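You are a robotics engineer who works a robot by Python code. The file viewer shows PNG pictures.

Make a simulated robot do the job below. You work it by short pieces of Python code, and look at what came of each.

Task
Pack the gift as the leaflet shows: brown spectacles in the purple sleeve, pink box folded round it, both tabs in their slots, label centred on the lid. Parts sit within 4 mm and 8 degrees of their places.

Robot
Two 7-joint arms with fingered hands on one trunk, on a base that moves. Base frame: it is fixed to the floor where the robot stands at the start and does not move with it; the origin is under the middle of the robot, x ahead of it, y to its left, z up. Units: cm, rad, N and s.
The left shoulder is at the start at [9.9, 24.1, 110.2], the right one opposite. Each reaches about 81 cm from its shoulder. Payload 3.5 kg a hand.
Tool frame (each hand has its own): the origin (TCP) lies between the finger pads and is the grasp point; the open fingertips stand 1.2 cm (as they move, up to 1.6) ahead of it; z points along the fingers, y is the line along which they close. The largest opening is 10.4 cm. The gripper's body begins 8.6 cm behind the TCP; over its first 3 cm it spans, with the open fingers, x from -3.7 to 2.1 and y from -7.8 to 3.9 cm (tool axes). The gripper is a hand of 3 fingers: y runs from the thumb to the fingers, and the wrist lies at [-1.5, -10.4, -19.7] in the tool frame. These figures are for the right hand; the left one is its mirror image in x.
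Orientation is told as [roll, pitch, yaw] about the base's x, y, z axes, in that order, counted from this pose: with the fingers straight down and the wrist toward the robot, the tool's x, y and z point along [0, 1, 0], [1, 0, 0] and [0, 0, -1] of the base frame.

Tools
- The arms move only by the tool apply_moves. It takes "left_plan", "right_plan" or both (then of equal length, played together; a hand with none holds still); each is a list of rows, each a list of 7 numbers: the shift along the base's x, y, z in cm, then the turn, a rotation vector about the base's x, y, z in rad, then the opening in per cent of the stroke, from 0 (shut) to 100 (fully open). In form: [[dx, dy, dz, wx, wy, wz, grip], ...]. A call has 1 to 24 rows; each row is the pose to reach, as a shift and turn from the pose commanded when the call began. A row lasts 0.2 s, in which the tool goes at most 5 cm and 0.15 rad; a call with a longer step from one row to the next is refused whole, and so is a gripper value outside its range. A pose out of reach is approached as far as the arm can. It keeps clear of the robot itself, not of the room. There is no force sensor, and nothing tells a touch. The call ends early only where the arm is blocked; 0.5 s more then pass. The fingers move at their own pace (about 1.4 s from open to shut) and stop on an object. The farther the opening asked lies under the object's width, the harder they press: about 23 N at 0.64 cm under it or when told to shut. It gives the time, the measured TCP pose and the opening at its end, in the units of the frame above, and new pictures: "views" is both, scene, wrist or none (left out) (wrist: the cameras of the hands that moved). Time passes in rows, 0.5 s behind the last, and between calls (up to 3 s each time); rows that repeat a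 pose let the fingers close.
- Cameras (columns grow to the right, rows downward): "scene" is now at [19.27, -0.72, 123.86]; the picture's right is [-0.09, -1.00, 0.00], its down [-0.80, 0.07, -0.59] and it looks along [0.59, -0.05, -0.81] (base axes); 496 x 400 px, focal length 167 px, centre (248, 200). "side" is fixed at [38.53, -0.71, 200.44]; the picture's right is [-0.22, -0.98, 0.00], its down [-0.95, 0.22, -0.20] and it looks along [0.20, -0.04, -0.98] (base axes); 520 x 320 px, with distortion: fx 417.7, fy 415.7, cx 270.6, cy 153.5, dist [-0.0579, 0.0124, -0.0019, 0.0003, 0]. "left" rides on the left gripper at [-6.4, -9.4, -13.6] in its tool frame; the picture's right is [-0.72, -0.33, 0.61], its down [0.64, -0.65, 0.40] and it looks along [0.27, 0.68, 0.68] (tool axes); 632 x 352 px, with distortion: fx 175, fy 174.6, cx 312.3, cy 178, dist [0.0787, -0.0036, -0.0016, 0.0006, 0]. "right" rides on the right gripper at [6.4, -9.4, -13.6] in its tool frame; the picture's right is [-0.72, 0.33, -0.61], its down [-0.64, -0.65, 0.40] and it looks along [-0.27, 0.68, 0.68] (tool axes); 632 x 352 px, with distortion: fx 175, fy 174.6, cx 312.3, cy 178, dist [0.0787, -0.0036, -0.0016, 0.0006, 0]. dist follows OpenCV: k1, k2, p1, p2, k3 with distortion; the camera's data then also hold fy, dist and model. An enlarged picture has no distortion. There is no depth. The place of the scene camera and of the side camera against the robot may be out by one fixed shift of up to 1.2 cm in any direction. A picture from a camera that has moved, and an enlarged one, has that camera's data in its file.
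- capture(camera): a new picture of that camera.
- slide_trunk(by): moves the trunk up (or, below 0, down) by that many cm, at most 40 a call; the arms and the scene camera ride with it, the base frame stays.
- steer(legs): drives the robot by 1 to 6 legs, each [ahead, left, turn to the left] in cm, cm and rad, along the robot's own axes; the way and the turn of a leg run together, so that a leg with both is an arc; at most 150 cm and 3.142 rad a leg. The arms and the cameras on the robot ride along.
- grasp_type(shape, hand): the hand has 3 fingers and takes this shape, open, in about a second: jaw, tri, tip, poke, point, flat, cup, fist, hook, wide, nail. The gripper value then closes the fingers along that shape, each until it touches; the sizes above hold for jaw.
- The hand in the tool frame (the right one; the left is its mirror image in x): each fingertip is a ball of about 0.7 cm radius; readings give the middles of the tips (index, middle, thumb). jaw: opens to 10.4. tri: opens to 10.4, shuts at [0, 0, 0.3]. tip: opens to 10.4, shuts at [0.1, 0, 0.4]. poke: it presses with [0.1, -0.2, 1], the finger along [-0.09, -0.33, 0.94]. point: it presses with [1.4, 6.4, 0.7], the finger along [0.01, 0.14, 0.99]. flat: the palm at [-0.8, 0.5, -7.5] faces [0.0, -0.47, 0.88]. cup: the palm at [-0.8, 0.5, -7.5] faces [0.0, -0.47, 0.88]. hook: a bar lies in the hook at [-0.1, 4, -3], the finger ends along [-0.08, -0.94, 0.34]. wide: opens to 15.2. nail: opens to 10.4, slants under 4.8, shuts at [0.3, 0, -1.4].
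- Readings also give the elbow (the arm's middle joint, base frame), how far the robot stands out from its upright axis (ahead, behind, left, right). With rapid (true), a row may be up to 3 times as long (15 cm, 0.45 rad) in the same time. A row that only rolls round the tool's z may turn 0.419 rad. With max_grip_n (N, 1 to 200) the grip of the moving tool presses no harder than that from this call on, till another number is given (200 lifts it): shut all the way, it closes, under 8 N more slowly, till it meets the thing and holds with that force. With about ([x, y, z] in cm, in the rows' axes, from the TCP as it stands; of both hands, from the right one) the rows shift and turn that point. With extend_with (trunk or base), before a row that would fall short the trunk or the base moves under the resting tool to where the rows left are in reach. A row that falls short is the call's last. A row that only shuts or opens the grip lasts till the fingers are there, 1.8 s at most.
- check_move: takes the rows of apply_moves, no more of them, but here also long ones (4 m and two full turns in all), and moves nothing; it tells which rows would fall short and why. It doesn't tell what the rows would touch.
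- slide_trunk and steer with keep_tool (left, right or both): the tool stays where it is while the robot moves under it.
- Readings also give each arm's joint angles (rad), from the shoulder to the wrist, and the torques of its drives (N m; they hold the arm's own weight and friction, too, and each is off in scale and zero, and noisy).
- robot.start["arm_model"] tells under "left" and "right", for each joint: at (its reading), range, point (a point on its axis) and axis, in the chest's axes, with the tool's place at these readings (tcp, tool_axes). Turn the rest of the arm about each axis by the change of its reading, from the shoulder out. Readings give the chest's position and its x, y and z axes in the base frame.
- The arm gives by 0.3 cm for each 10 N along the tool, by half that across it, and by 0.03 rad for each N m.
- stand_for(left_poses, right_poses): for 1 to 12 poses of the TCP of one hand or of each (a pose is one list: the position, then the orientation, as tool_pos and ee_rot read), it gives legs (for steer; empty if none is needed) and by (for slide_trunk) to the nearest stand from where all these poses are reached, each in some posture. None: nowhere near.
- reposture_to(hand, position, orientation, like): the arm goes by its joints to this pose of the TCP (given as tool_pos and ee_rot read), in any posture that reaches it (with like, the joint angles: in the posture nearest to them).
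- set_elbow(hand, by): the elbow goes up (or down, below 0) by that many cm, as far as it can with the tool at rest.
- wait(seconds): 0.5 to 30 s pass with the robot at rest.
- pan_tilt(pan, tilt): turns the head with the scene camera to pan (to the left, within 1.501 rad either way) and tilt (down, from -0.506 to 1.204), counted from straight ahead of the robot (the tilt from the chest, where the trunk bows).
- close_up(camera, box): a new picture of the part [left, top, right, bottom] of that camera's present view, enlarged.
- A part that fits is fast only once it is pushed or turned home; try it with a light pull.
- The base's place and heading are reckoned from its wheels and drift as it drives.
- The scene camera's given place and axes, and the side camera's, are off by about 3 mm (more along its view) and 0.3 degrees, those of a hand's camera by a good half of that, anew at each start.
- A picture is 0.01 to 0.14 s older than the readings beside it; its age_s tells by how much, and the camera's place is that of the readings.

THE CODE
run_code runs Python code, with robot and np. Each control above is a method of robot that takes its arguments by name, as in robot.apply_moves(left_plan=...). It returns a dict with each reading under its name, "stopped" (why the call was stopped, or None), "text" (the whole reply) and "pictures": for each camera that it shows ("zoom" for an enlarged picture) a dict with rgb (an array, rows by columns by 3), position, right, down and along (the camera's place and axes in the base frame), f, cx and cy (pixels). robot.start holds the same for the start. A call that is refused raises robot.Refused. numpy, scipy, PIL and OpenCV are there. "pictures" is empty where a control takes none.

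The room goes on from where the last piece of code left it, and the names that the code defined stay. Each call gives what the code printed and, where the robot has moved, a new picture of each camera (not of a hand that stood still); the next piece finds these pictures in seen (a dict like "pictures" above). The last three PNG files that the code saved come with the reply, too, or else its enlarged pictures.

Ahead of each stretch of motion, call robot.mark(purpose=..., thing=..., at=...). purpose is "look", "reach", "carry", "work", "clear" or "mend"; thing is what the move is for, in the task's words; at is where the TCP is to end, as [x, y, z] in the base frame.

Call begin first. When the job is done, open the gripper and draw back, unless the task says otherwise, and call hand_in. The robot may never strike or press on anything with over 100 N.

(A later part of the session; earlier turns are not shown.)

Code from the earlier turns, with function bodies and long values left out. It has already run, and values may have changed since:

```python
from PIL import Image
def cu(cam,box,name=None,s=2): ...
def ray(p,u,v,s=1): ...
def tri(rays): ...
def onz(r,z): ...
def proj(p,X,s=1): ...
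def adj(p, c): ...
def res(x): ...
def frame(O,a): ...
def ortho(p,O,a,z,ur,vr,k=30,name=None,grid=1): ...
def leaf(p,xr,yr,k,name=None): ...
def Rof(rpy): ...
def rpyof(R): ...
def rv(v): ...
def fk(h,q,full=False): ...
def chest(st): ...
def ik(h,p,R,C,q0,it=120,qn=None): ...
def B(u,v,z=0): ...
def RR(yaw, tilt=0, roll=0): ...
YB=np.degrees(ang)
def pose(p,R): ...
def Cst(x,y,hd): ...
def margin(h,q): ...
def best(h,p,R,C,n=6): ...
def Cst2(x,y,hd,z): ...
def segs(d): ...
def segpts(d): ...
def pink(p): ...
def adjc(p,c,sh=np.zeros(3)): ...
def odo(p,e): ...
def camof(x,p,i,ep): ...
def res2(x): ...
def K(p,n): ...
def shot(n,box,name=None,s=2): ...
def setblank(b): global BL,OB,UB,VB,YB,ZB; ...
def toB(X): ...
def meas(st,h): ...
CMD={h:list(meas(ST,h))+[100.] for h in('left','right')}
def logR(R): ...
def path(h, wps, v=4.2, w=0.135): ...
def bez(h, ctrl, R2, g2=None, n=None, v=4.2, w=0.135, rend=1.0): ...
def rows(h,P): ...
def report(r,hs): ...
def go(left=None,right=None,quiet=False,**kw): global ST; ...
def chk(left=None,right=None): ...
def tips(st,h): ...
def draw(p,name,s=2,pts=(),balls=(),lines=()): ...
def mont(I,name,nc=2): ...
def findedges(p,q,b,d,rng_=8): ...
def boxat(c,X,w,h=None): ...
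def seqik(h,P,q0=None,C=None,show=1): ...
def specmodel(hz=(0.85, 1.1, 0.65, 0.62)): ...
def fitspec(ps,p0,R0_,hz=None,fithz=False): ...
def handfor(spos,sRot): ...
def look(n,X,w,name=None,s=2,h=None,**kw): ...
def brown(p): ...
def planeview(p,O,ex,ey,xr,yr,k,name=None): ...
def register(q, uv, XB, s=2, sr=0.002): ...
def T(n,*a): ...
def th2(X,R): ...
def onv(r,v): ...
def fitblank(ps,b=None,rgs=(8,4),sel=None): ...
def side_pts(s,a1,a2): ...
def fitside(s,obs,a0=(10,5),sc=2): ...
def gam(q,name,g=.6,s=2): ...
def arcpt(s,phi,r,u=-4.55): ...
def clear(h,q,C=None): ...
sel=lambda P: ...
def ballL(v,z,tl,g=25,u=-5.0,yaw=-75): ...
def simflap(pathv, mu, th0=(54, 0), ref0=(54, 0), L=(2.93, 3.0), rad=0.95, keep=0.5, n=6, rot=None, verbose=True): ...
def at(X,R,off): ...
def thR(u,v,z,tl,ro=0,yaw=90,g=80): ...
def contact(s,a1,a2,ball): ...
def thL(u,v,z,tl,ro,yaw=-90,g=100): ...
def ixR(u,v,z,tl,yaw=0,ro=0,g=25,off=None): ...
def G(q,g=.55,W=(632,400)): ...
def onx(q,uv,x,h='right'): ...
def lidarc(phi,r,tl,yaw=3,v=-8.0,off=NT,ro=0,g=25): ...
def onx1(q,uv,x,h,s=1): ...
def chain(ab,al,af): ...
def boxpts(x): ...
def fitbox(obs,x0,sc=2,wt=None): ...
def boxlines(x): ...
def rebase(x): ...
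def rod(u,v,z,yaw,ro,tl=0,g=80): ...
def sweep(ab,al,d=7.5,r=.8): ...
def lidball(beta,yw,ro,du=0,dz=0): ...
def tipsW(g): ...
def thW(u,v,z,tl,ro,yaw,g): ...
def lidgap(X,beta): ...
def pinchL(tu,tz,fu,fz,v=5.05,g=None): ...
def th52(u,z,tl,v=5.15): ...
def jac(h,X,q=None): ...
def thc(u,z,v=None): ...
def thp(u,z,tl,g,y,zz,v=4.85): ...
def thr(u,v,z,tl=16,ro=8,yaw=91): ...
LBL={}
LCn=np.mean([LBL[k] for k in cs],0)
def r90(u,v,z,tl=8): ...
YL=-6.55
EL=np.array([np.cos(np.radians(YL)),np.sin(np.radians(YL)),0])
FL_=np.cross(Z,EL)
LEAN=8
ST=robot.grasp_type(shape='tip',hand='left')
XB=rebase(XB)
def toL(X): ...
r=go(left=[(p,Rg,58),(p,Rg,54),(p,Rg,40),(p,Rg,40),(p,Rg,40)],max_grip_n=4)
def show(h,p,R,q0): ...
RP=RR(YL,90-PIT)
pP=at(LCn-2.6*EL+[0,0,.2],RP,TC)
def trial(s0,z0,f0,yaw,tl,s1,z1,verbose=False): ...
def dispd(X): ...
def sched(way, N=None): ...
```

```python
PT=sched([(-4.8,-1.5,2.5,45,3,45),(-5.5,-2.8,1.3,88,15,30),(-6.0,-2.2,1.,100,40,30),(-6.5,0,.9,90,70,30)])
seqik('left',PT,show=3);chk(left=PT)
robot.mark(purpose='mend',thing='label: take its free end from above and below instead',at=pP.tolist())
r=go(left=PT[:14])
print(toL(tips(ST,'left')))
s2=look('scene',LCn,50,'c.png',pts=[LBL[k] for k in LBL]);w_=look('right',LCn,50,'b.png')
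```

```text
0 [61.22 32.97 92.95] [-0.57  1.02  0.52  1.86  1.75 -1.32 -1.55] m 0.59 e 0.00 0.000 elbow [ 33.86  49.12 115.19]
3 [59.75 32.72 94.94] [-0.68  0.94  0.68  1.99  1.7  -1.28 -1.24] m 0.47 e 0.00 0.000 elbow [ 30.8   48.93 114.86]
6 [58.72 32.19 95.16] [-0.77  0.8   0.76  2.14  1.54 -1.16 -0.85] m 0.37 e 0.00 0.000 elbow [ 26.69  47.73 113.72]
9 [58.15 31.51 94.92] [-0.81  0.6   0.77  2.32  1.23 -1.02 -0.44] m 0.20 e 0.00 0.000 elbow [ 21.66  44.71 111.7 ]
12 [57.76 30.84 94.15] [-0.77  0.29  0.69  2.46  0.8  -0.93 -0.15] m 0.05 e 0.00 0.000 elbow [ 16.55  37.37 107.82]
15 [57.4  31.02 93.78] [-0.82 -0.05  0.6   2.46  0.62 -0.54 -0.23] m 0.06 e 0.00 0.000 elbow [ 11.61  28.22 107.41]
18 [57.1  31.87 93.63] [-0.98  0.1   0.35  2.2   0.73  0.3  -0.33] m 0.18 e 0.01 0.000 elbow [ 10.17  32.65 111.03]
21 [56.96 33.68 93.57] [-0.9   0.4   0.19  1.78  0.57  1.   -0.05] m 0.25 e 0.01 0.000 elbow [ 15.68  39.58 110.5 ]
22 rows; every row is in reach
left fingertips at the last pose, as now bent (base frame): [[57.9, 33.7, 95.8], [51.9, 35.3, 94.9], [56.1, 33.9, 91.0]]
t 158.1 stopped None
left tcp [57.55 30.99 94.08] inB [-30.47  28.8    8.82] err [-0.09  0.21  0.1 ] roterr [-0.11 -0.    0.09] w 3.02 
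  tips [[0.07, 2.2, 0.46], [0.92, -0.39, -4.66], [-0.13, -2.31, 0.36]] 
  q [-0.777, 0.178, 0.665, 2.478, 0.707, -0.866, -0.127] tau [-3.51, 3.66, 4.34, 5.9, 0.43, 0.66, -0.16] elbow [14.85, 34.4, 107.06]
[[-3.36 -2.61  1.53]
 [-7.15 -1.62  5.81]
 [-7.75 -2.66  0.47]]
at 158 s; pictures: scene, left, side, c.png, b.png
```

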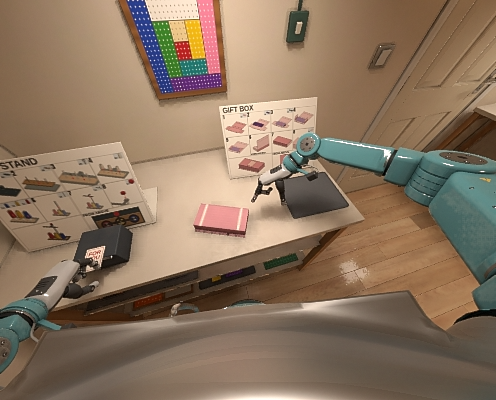

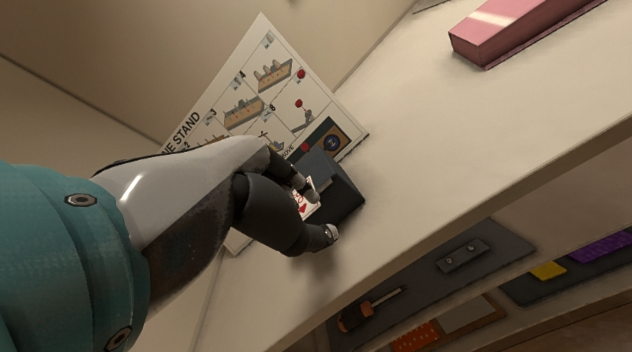

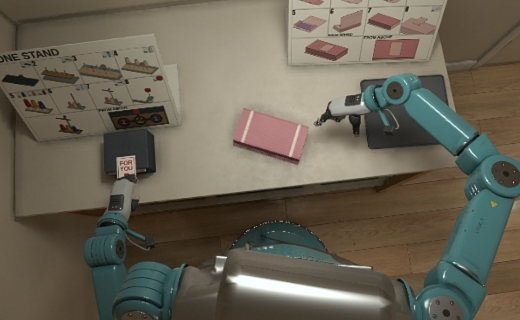

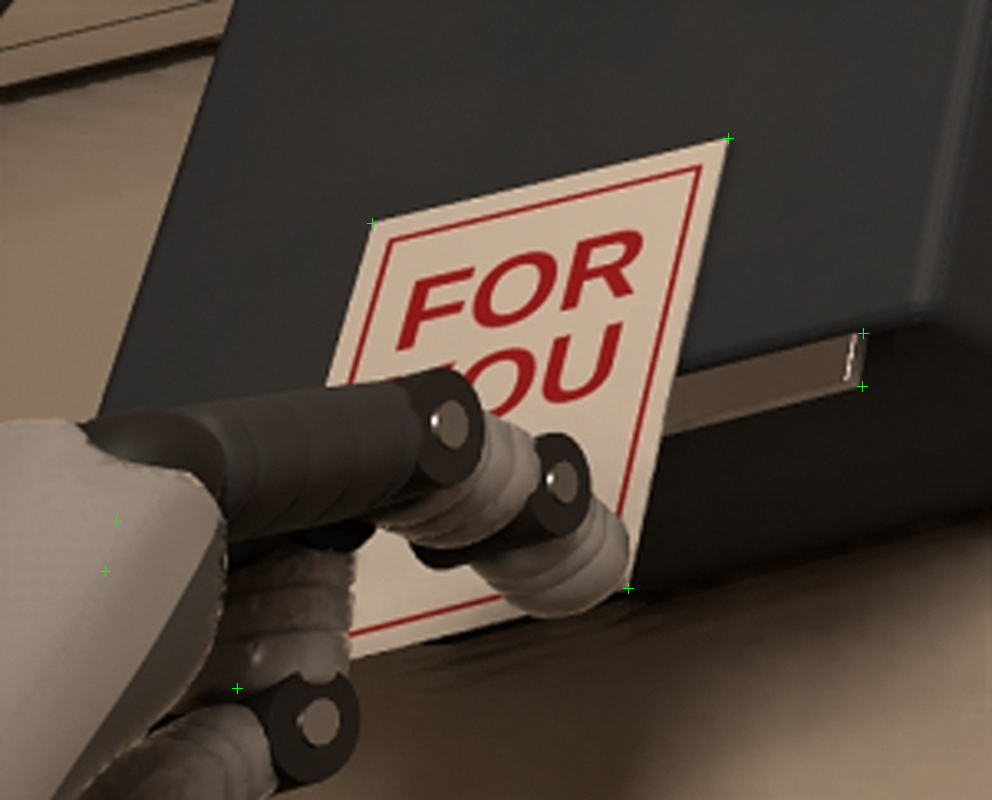

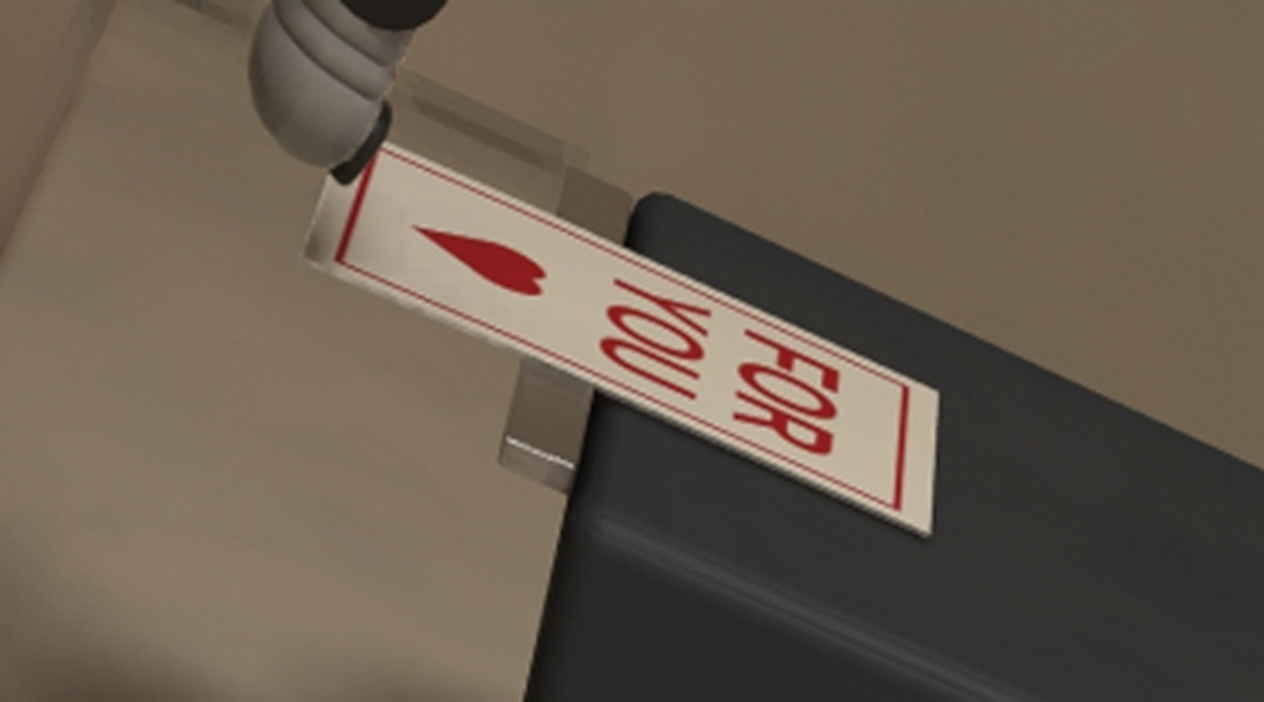

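```python
lw=look('left',B(-5,9.6,1.5),70,'c.png');gam(lw,'c.png',.55)
robot.mark(purpose='reach',thing='label',at=pP.tolist())
P=PT[14:];sv=CMD['left'];CMD['left']=list(P[-1]);P=P+path('left',[(pP-1.2*EL+[0,0,.05]+[.1,-.2,0],RP,26,2),(pP+[.1,-.2,0],RP,24,2)]);CMD['left']=sv
r=go(left=P)
print(toL(tips(ST,'left')))
s2=look('scene',LCn-2*EL,50,'a.png',pts=[LBL[k] for k in LBL]);w_=look('right',LCn-2*EL,50,'b.png',balls=tips(ST,'left')[[0,2]])
```

```text
t 160.9 stopped None
left tcp [60.34 33.11 93.15] inB [-29.1   32.02   7.89] err [-0.27  0.04  0.16] roterr [0.09 0.09 0.06] w 2.55 
  tips [[-0.06, 1.91, 0.44], [0.92, -0.39, -4.66], [0.07, -2.01, 0.36]] 
  q [-0.768, 0.288, 0.291, 1.749, 0.375, 0.864, 0.098] tau [-3.89, 3.46, 3.71, 4.7, 0.27, 0.62, -0.15] elbow [16.67, 36.35, 107.14]
[[-2.01 -0.24  2.12]
 [-7.59  0.74  1.71]
 [-3.43 -0.11 -1.53]]
at 161 s; pictures: scene, left, side, c.png, a.png, b.png
```

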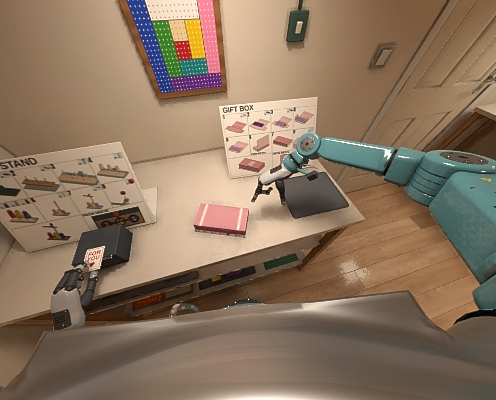

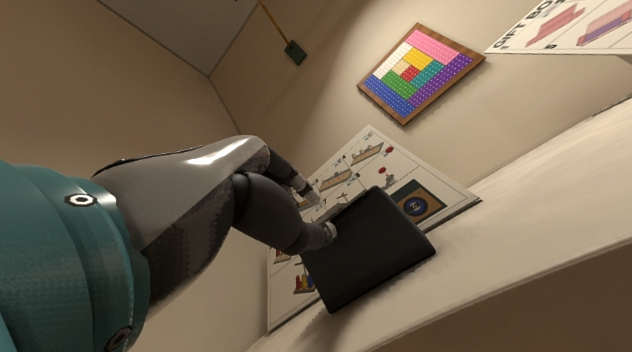

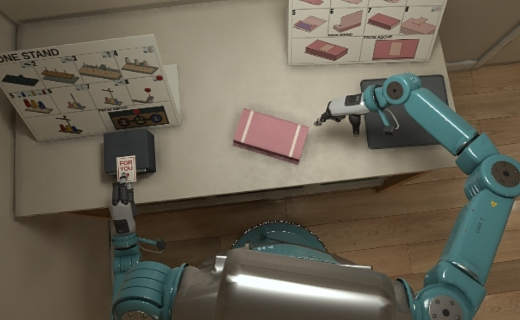

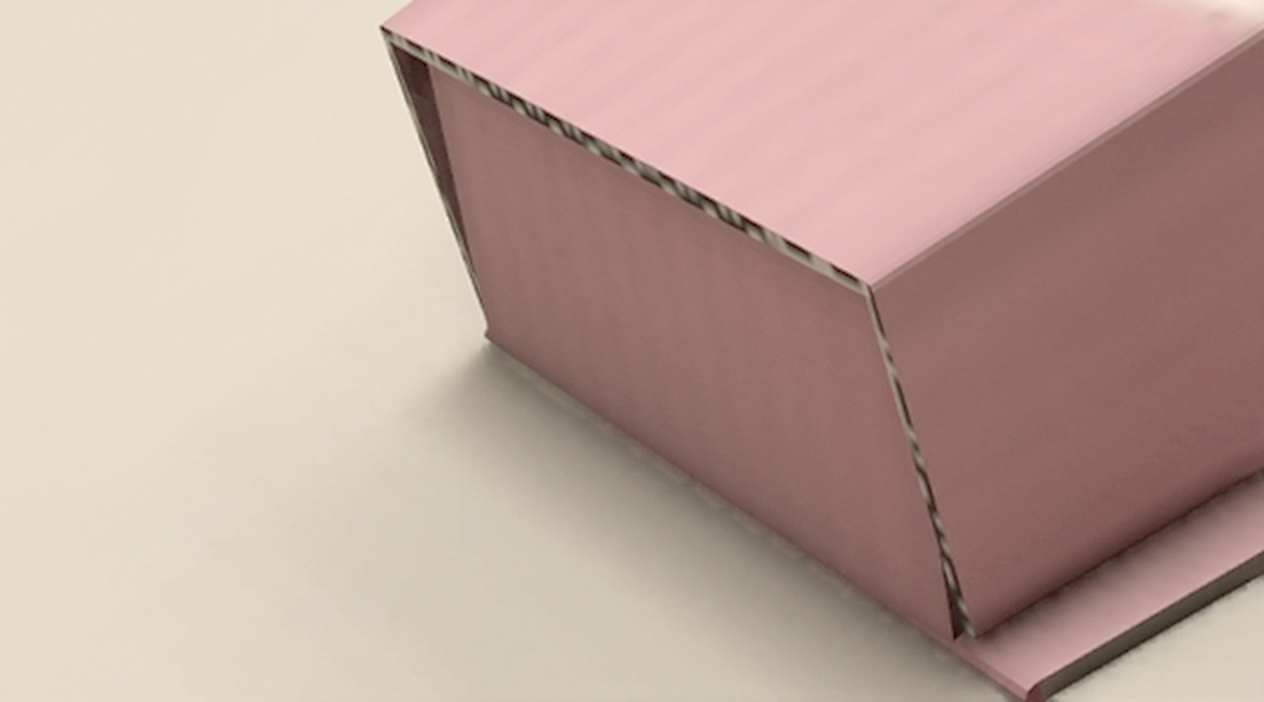

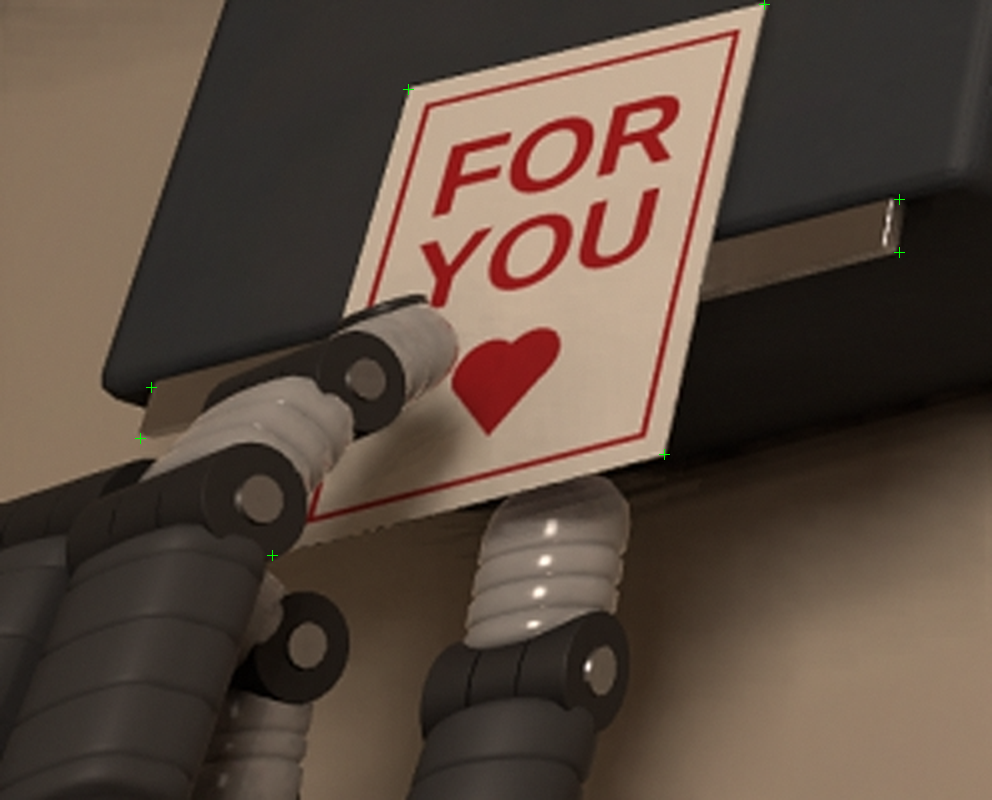

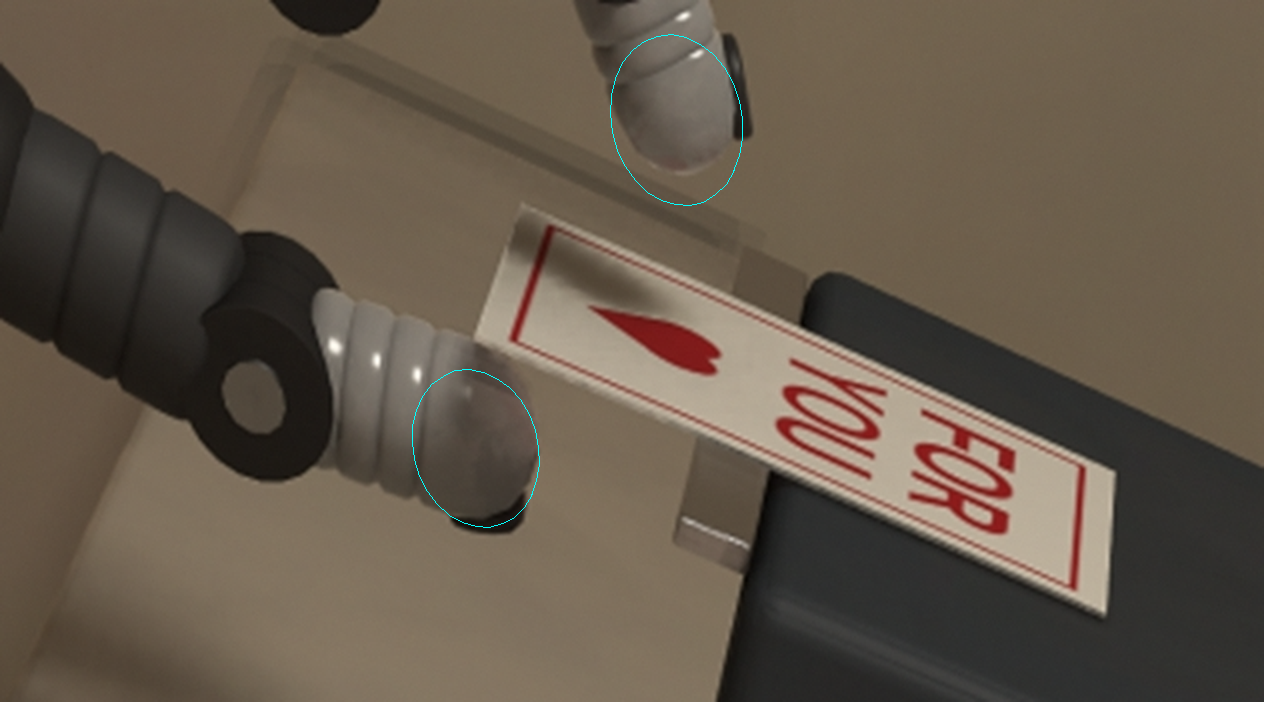

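```python
def onu(q,x,y,u):
    o,d=ray(q,x,y,2);ob=toB(o);db=toB(o+d)-ob;return ob+db*(u-ob[0])/db[0]
print('cam',toB(lw['position']))
for nm,(x,y),u in [('lid far corner',(381,26),.12),('back inner top',(398,50),-.05),('wall top far',(428,68),-.05),('wall mid far',(462,235),-.05),('wall bottom far',(486,330),-.05),('lid near',(868,287),-9.44),('wall near bottom',(953,640),-9.25),('front bottom',(972,637),-9.46),('lip',(1035,690),-10.46)]:
    print(nm,onu(lw,x,y,u))
draw(lw,'a.png',lines=boxlines(XB))
lw2=Image.fromarray((255*(np.asarray(lw['rgb'])/255.)**.6).astype(np.uint8)).crop((170,0,290,190)).resize((720,1140),Image.BICUBIC);lw2.save('b.png')
```

```text
cam [-40.    18.13  19.33]
lid far corner [0.12 9.37 3.25]
back inner top [-0.05  9.35  3.03]
wall top far [-0.05  9.2   2.7 ]
wall mid far [-0.05  9.37  1.1 ]
wall bottom far [-0.05  9.43  0.12]
lid near [-9.44  9.4   3.16]
wall near bottom [-9.25  9.44  0.01]
front bottom [-9.46  9.39  0.07]
lip [-10.46   9.42  -0.  ]
at 161 s; pictures: a.png, b.png
```

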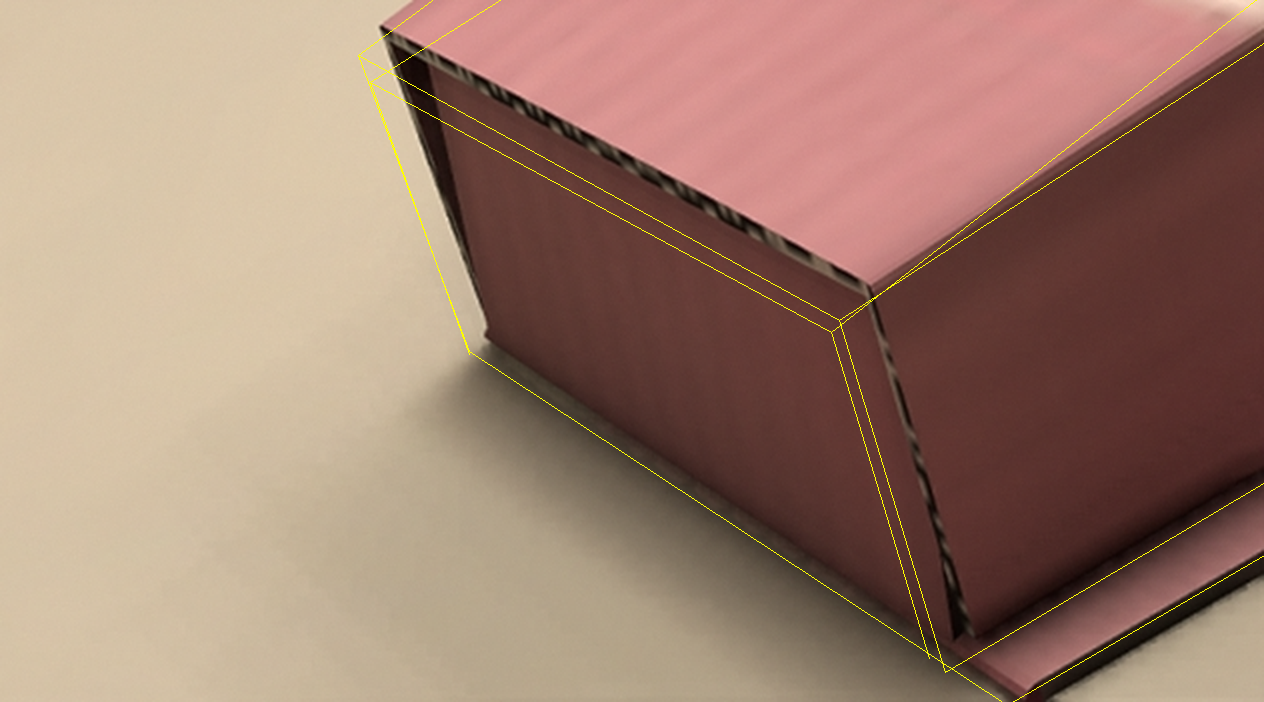

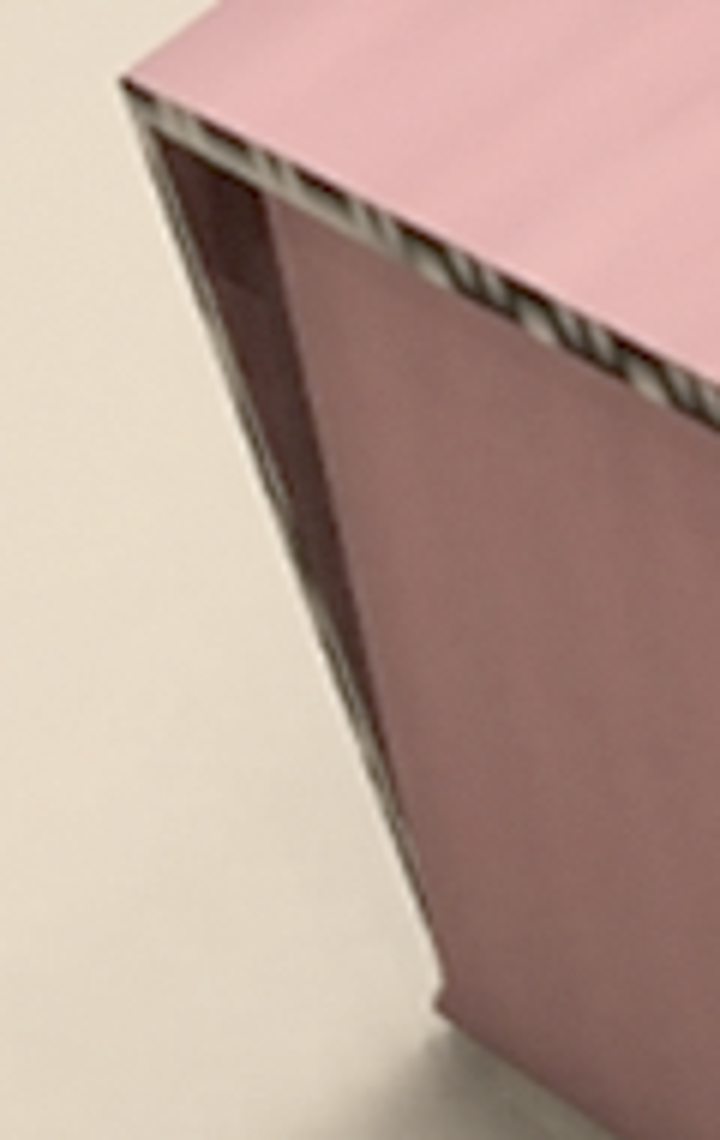

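```python
c=CMD['left'];p=c[0]+.15*EL+.15*FL_+[0,0,-.15]
robot.mark(purpose='reach',thing='label',at=p.tolist())
r=go(left=[(p,c[1],14),(p,c[1],0),(p,c[1],0)],max_grip_n=10)
print(toL(tips(ST,'left')))
s2=look('scene',LCn-1*EL,50,'a.png',pts=[LBL[k] for k in LBL]);w_=look('right',LCn-2*EL,50,'b.png',balls=tips(ST,'left')[[0,2]]);l_=look('left',LCn-2*EL,120,'c.png');gam(l_,'c.png',.5)
```

```text
t 163.2 stopped None
left tcp [60.7  33.39 92.93] inB [-28.93  32.45   7.67] err [-0.07  0.19  0.09] roterr [-0.01 -0.07  0.08] w 0.01 
  tips [[-0.24, 0.2, 0.41], [0.95, -0.34, -5.49], [0.02, -0.82, 0.27]] 
  q [-0.759, 0.293, 0.295, 1.737, 0.379, 0.869, 0.103] tau [-4.35, 3.03, 2.74, 3.36, -0.03, 0.16, -0.18] elbow [16.88, 36.5, 106.95]
[[-2.3  -0.1   0.31]
 [-8.03  1.08  1.81]
 [-2.78  0.16 -0.6 ]]
at 163 s; pictures: scene, left, side, a.png, b.png, c.png
```

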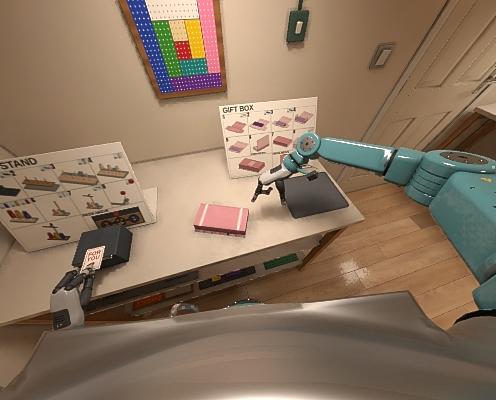

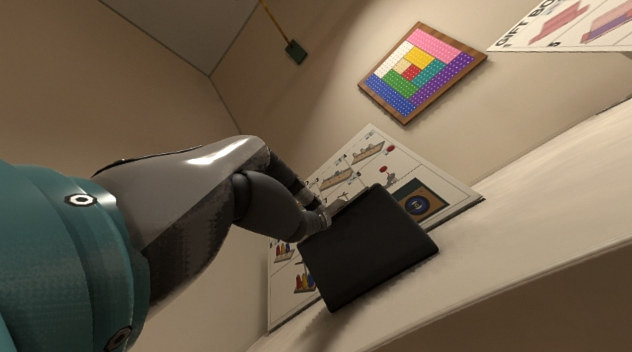

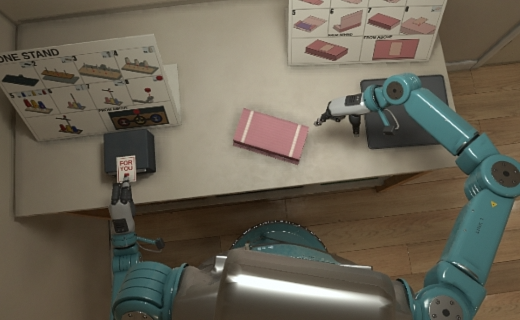

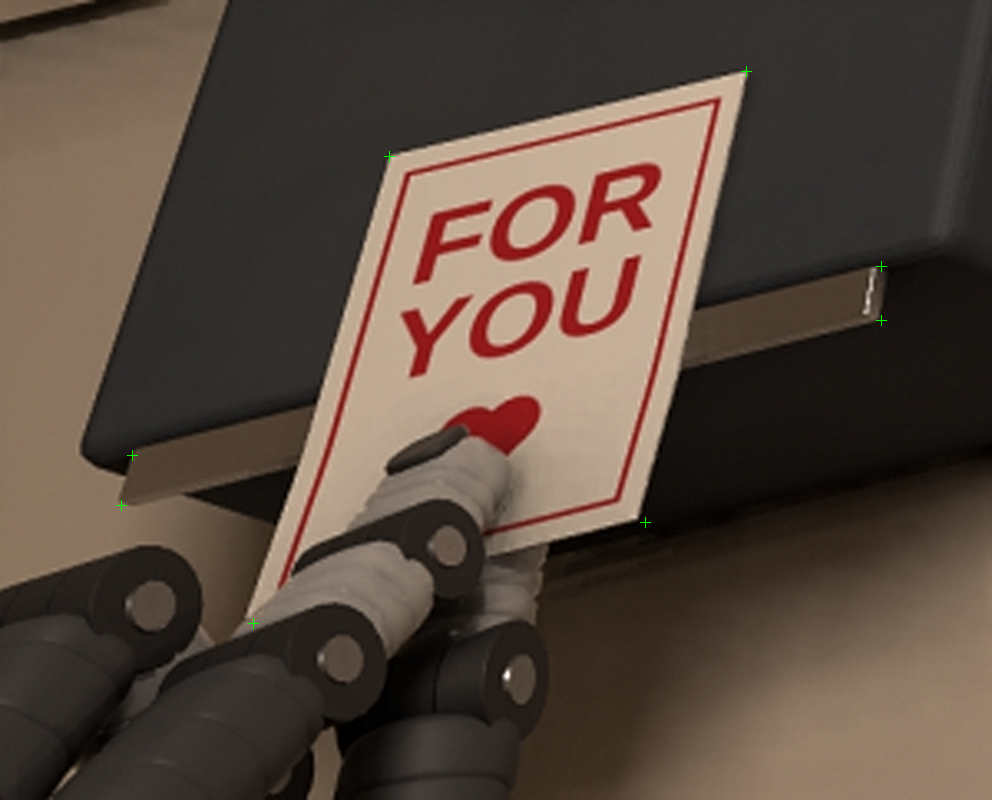

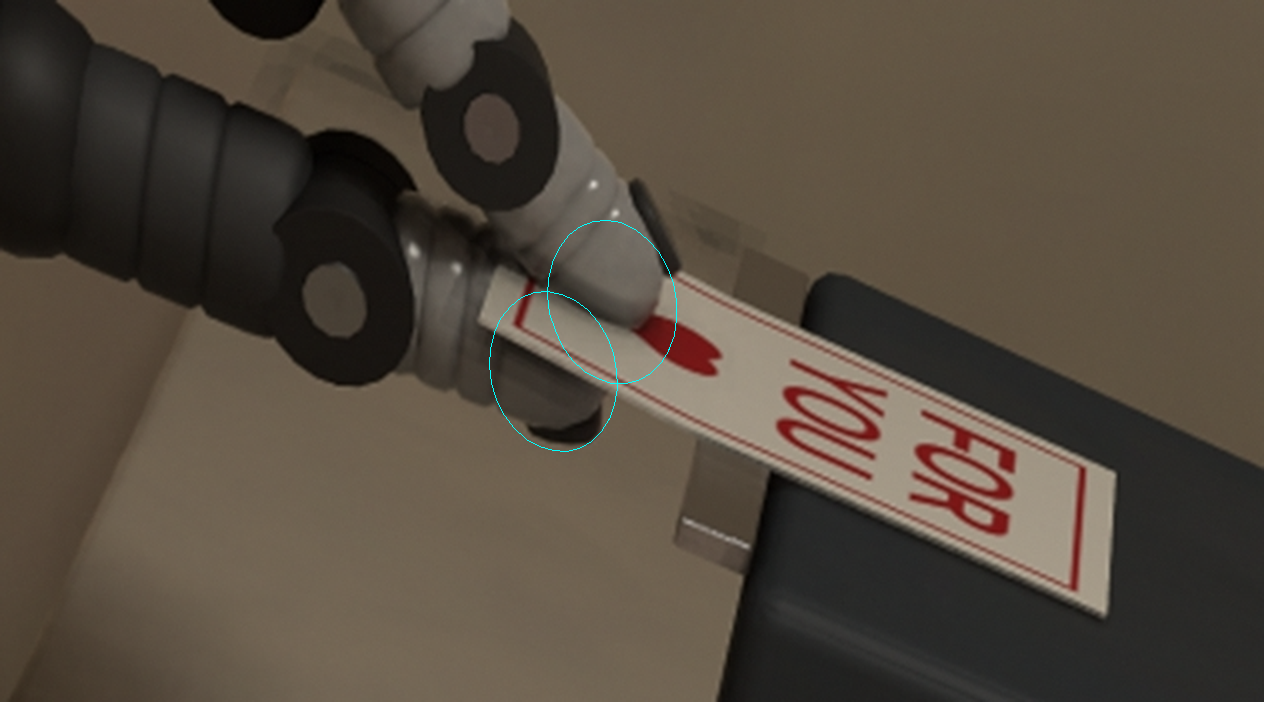

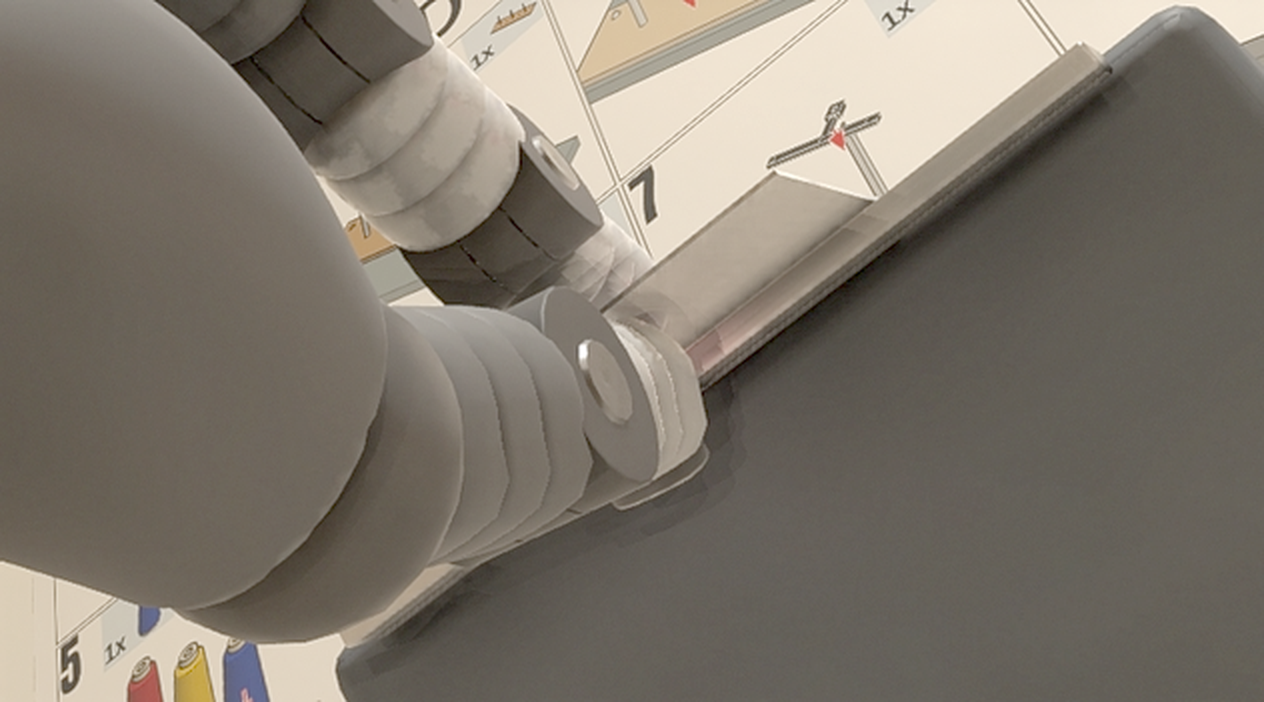

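```python
c=CMD['left'];TP=np.array([-.1,-.25,.35]);X0=c[0]+c[1]@TP
def peel(ds_,dz,pit): 
    R=RR(YL,90-pit);return (X0+ds_*EL+[0,0,dz]-R@TP,R,0)
robot.mark(purpose='work',thing='peel the label off its dispenser',at=peel(1.3,4.2,35)[0].tolist())
r=go(left=[peel(.05,.45,23),peel(.2,.9,26),peel(.4,1.35,29),peel(.55,1.8,32),peel(.7,2.25,35)])
print(toL(tips(ST,'left')))
s2=look('scene',LCn+[0,0,1],55,'a.png',pts=[LBL[k] for k in LBL]);w_=look('right',LCn+[0,0,1],55,'b.png');l_=look('left',LCn,120,'c.png');gam(l_,'c.png',.5)
```

```text
t 164.5 stopped None
left tcp [61.59 33.21 95.11] inB [-28.07  32.73   9.85] err [ 0.02  0.1  -0.03] roterr [-0.22 -0.21  0.31] w 0.01 
  tips [[-0.24, 0.11, 0.31], [0.84, -0.21, -6.01], [-0.07, -0.91, 0.24]] 
  q [-0.894, 0.3, 0.41, 2.063, 0.464, 0.398, 0.075] tau [-4.53, 3.22, 4.36, 5.42, 0.29, 0.72, -0.15] elbow [14.48, 38.17, 110.01]
[[-1.53 -0.17  2.35]
 [-6.91  0.89  5.69]
 [-2.17 -0.01  1.55]]
at 165 s; pictures: scene, left, side, a.png, b.png, c.png
```

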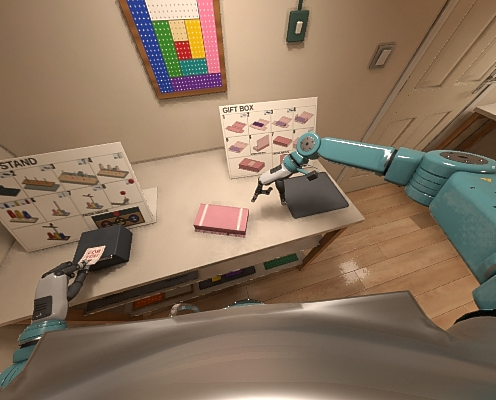

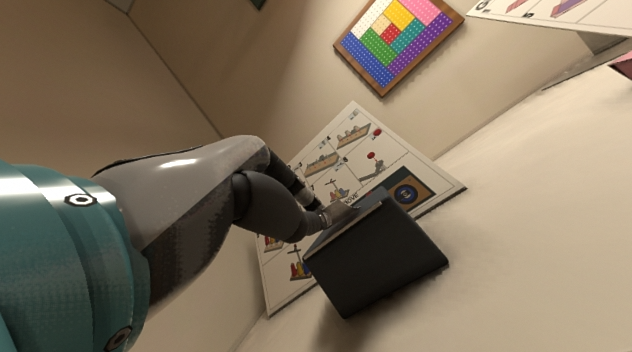

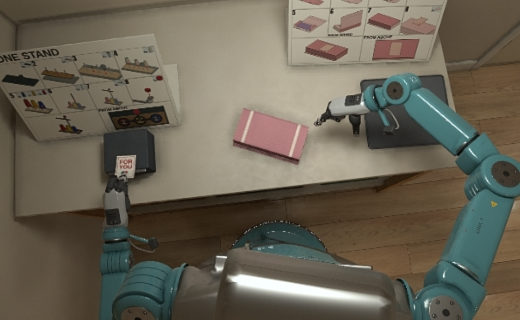

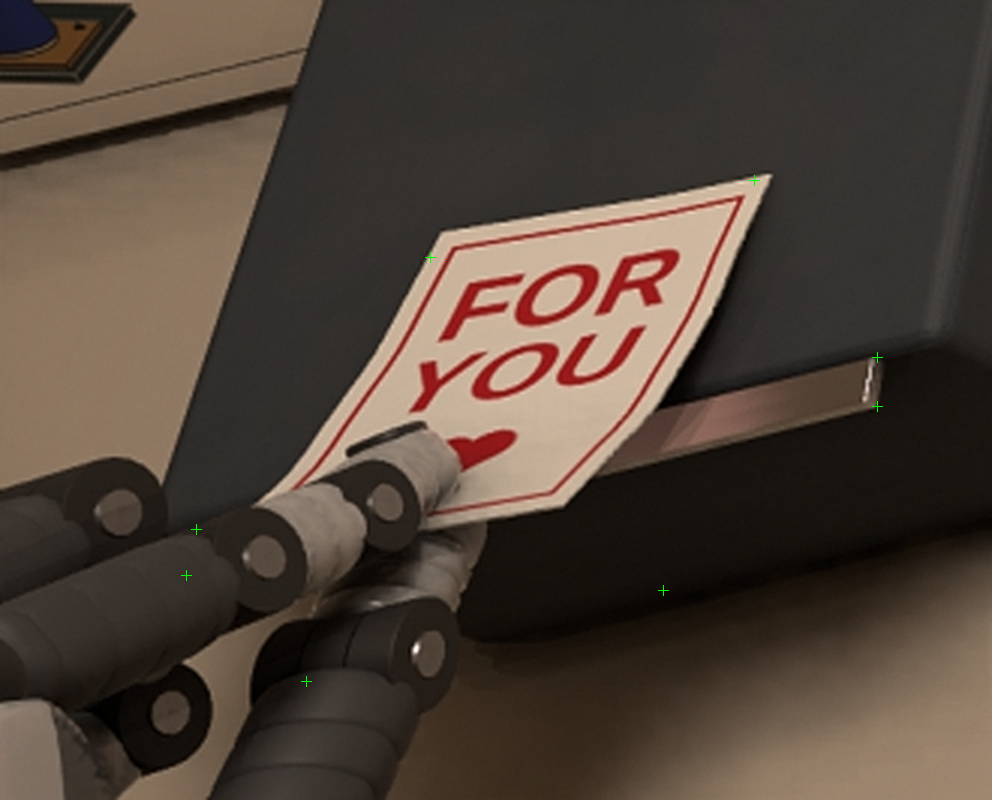

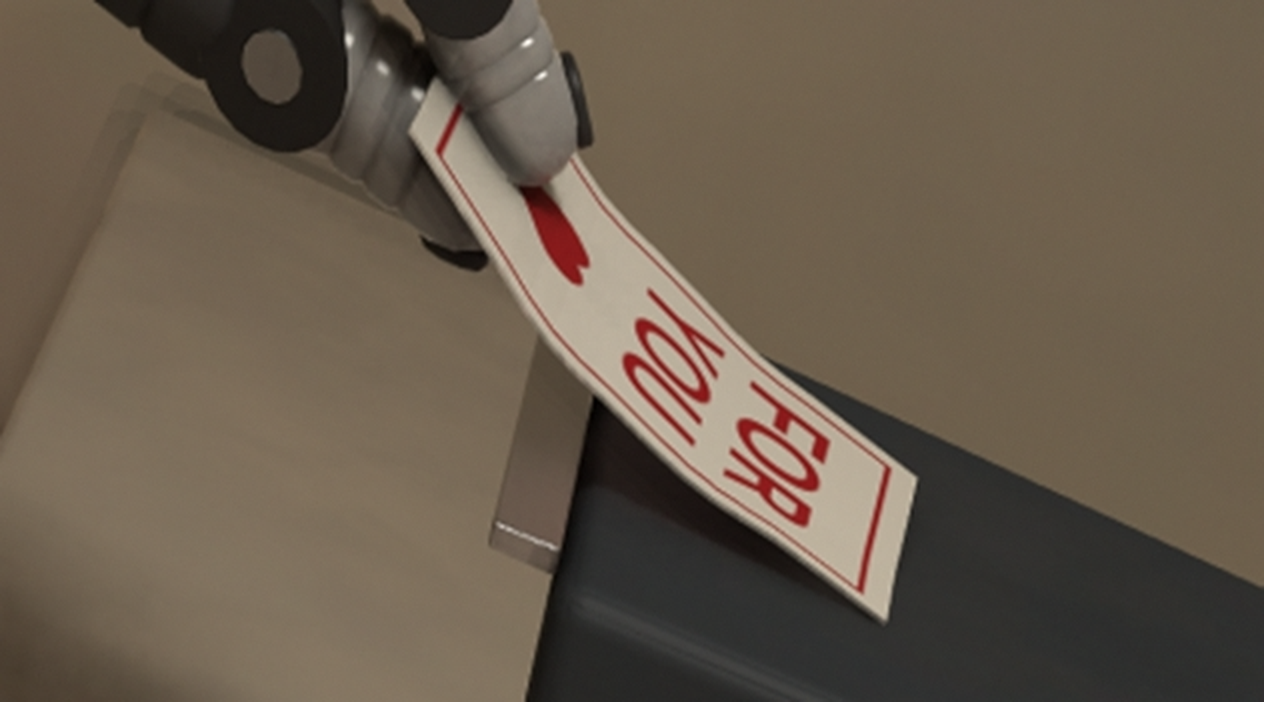

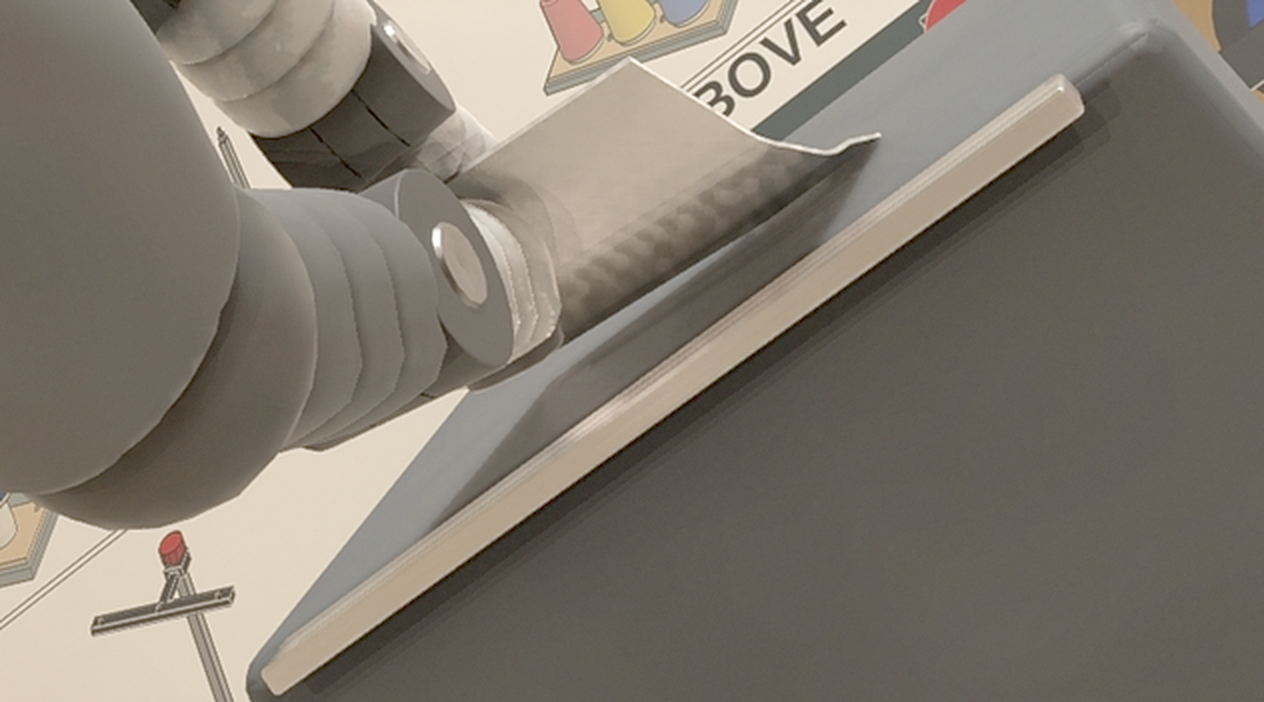

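```python
UC=(0.12-9.46)/2
def lab(u,v,z,pit=35,yaw=0,ro=0,g=0):
    R=RR(YB+yaw,90-pit,ro);return (B(u,v,z)-R@TP,R,g)
Ph=lab(UC-2.4,0,3.15+5.5);c=CMD['left']
PL=path('left',[(c[0]+[0,0,1.5]+.3*EL,None,0)]);sv=CMD['left'];CMD['left']=list(PL[-1])
PL+=bez('left',[c[0]+[0,0,6],np.array([62,12,101.]),Ph[0]+[0,2,4],Ph[0]],Ph[1],0,v=3.3);CMD['left']=sv
seqik('left',PL+[lab(UC-2.4,0,5.0)],show=2);r=chk(left=PL+[lab(UC-2.4,0,5.0)])
assert 'every row' in r['text']
robot.mark(purpose='carry',thing='label',at=lab(UC-2.4,0,5.0)[0].tolist())
r=go(left=PL)
print(toB(tips(ST,'left')))
s_=look('scene',B(UC,0,5),60,'a.png');w_=look('right',B(UC,0,5.5),110,'b.png');d_=look('side',B(UC,0,5),70,'c.png')
```

```text
0 [61.87 33.08 96.64] [-0.91  0.3   0.44  2.12  0.48  0.34  0.08] m 0.25 e 0.00 0.000 elbow [ 14.23  37.81 110.18]
2 [61.83 27.85 99.38] [-0.9   0.26  0.4   2.28  0.45  0.22  0.02] m 0.23 e 0.00 0.000 elbow [ 13.57  36.51 109.75]
4 [62.01 21.59 99.88] [-0.83  0.19  0.26  2.35  0.39  0.12 -0.06] m 0.16 e 0.00 0.000 elbow [ 13.95  34.1  107.69]
6 [62.27 15.31 99.78] [-0.73  0.13  0.11  2.37  0.31  0.04 -0.14] m 0.14 e 0.00 0.000 elbow [ 14.9   31.27 105.46]
8 [62.6   9.06 99.23] [-0.63  0.05 -0.04  2.33  0.24 -0.02 -0.22] m 0.18 e 0.00 0.000 elbow [ 16.26  28.14 103.43]
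10 [62.97  2.88 98.19] [-0.53 -0.02 -0.17  2.24  0.17 -0.04 -0.28] m 0.27 e 0.00 0.000 elbow [ 17.96  24.96 101.81]
12 [63.37 -3.08 96.28] [-0.43 -0.08 -0.27  2.09  0.13 -0.01 -0.33] m 0.32 e 0.00 0.000 elbow [ 20.06  22.13 100.57]
14 [63.51 -5.47 90.67] [-0.35 -0.06 -0.3   1.84  0.14  0.17 -0.31] m 0.34 e 0.00 0.000 elbow [22.34 21.98 99.65]
15 rows; every row is in reach
left fingertips at the last pose, as now bent (base frame): [[63.5, -5.7, 90.6], [59.5, -2.1, 93.9], [63.1, -5.2, 89.7]]
t 168.8 stopped None
left tcp [63.38 -5.25 94.26] inB [-7.43  0.23  9.  ] err [-0.13  0.22 -0.06] roterr [-0.4  -0.17  0.14] w 0.01 
  tips [[-0.24, 0.11, 0.31], [0.84, -0.21, -6.01], [-0.02, -0.8, 0.34]] 
  q [-0.244, 0.218, -0.562, 1.977, 1.529, 0.375, -1.529] tau [0.31, -0.6, 1.36, 6.99, 0.01, -0.15, -0.13] elbow [27.15, 28.73, 99.17]
[[ -7.12  -0.01   8.92]
 [-12.5    1.07  12.24]
 [ -7.61   0.2    8.15]]
at 169 s; pictures: scene, left, side, a.png, b.png, c.png
```

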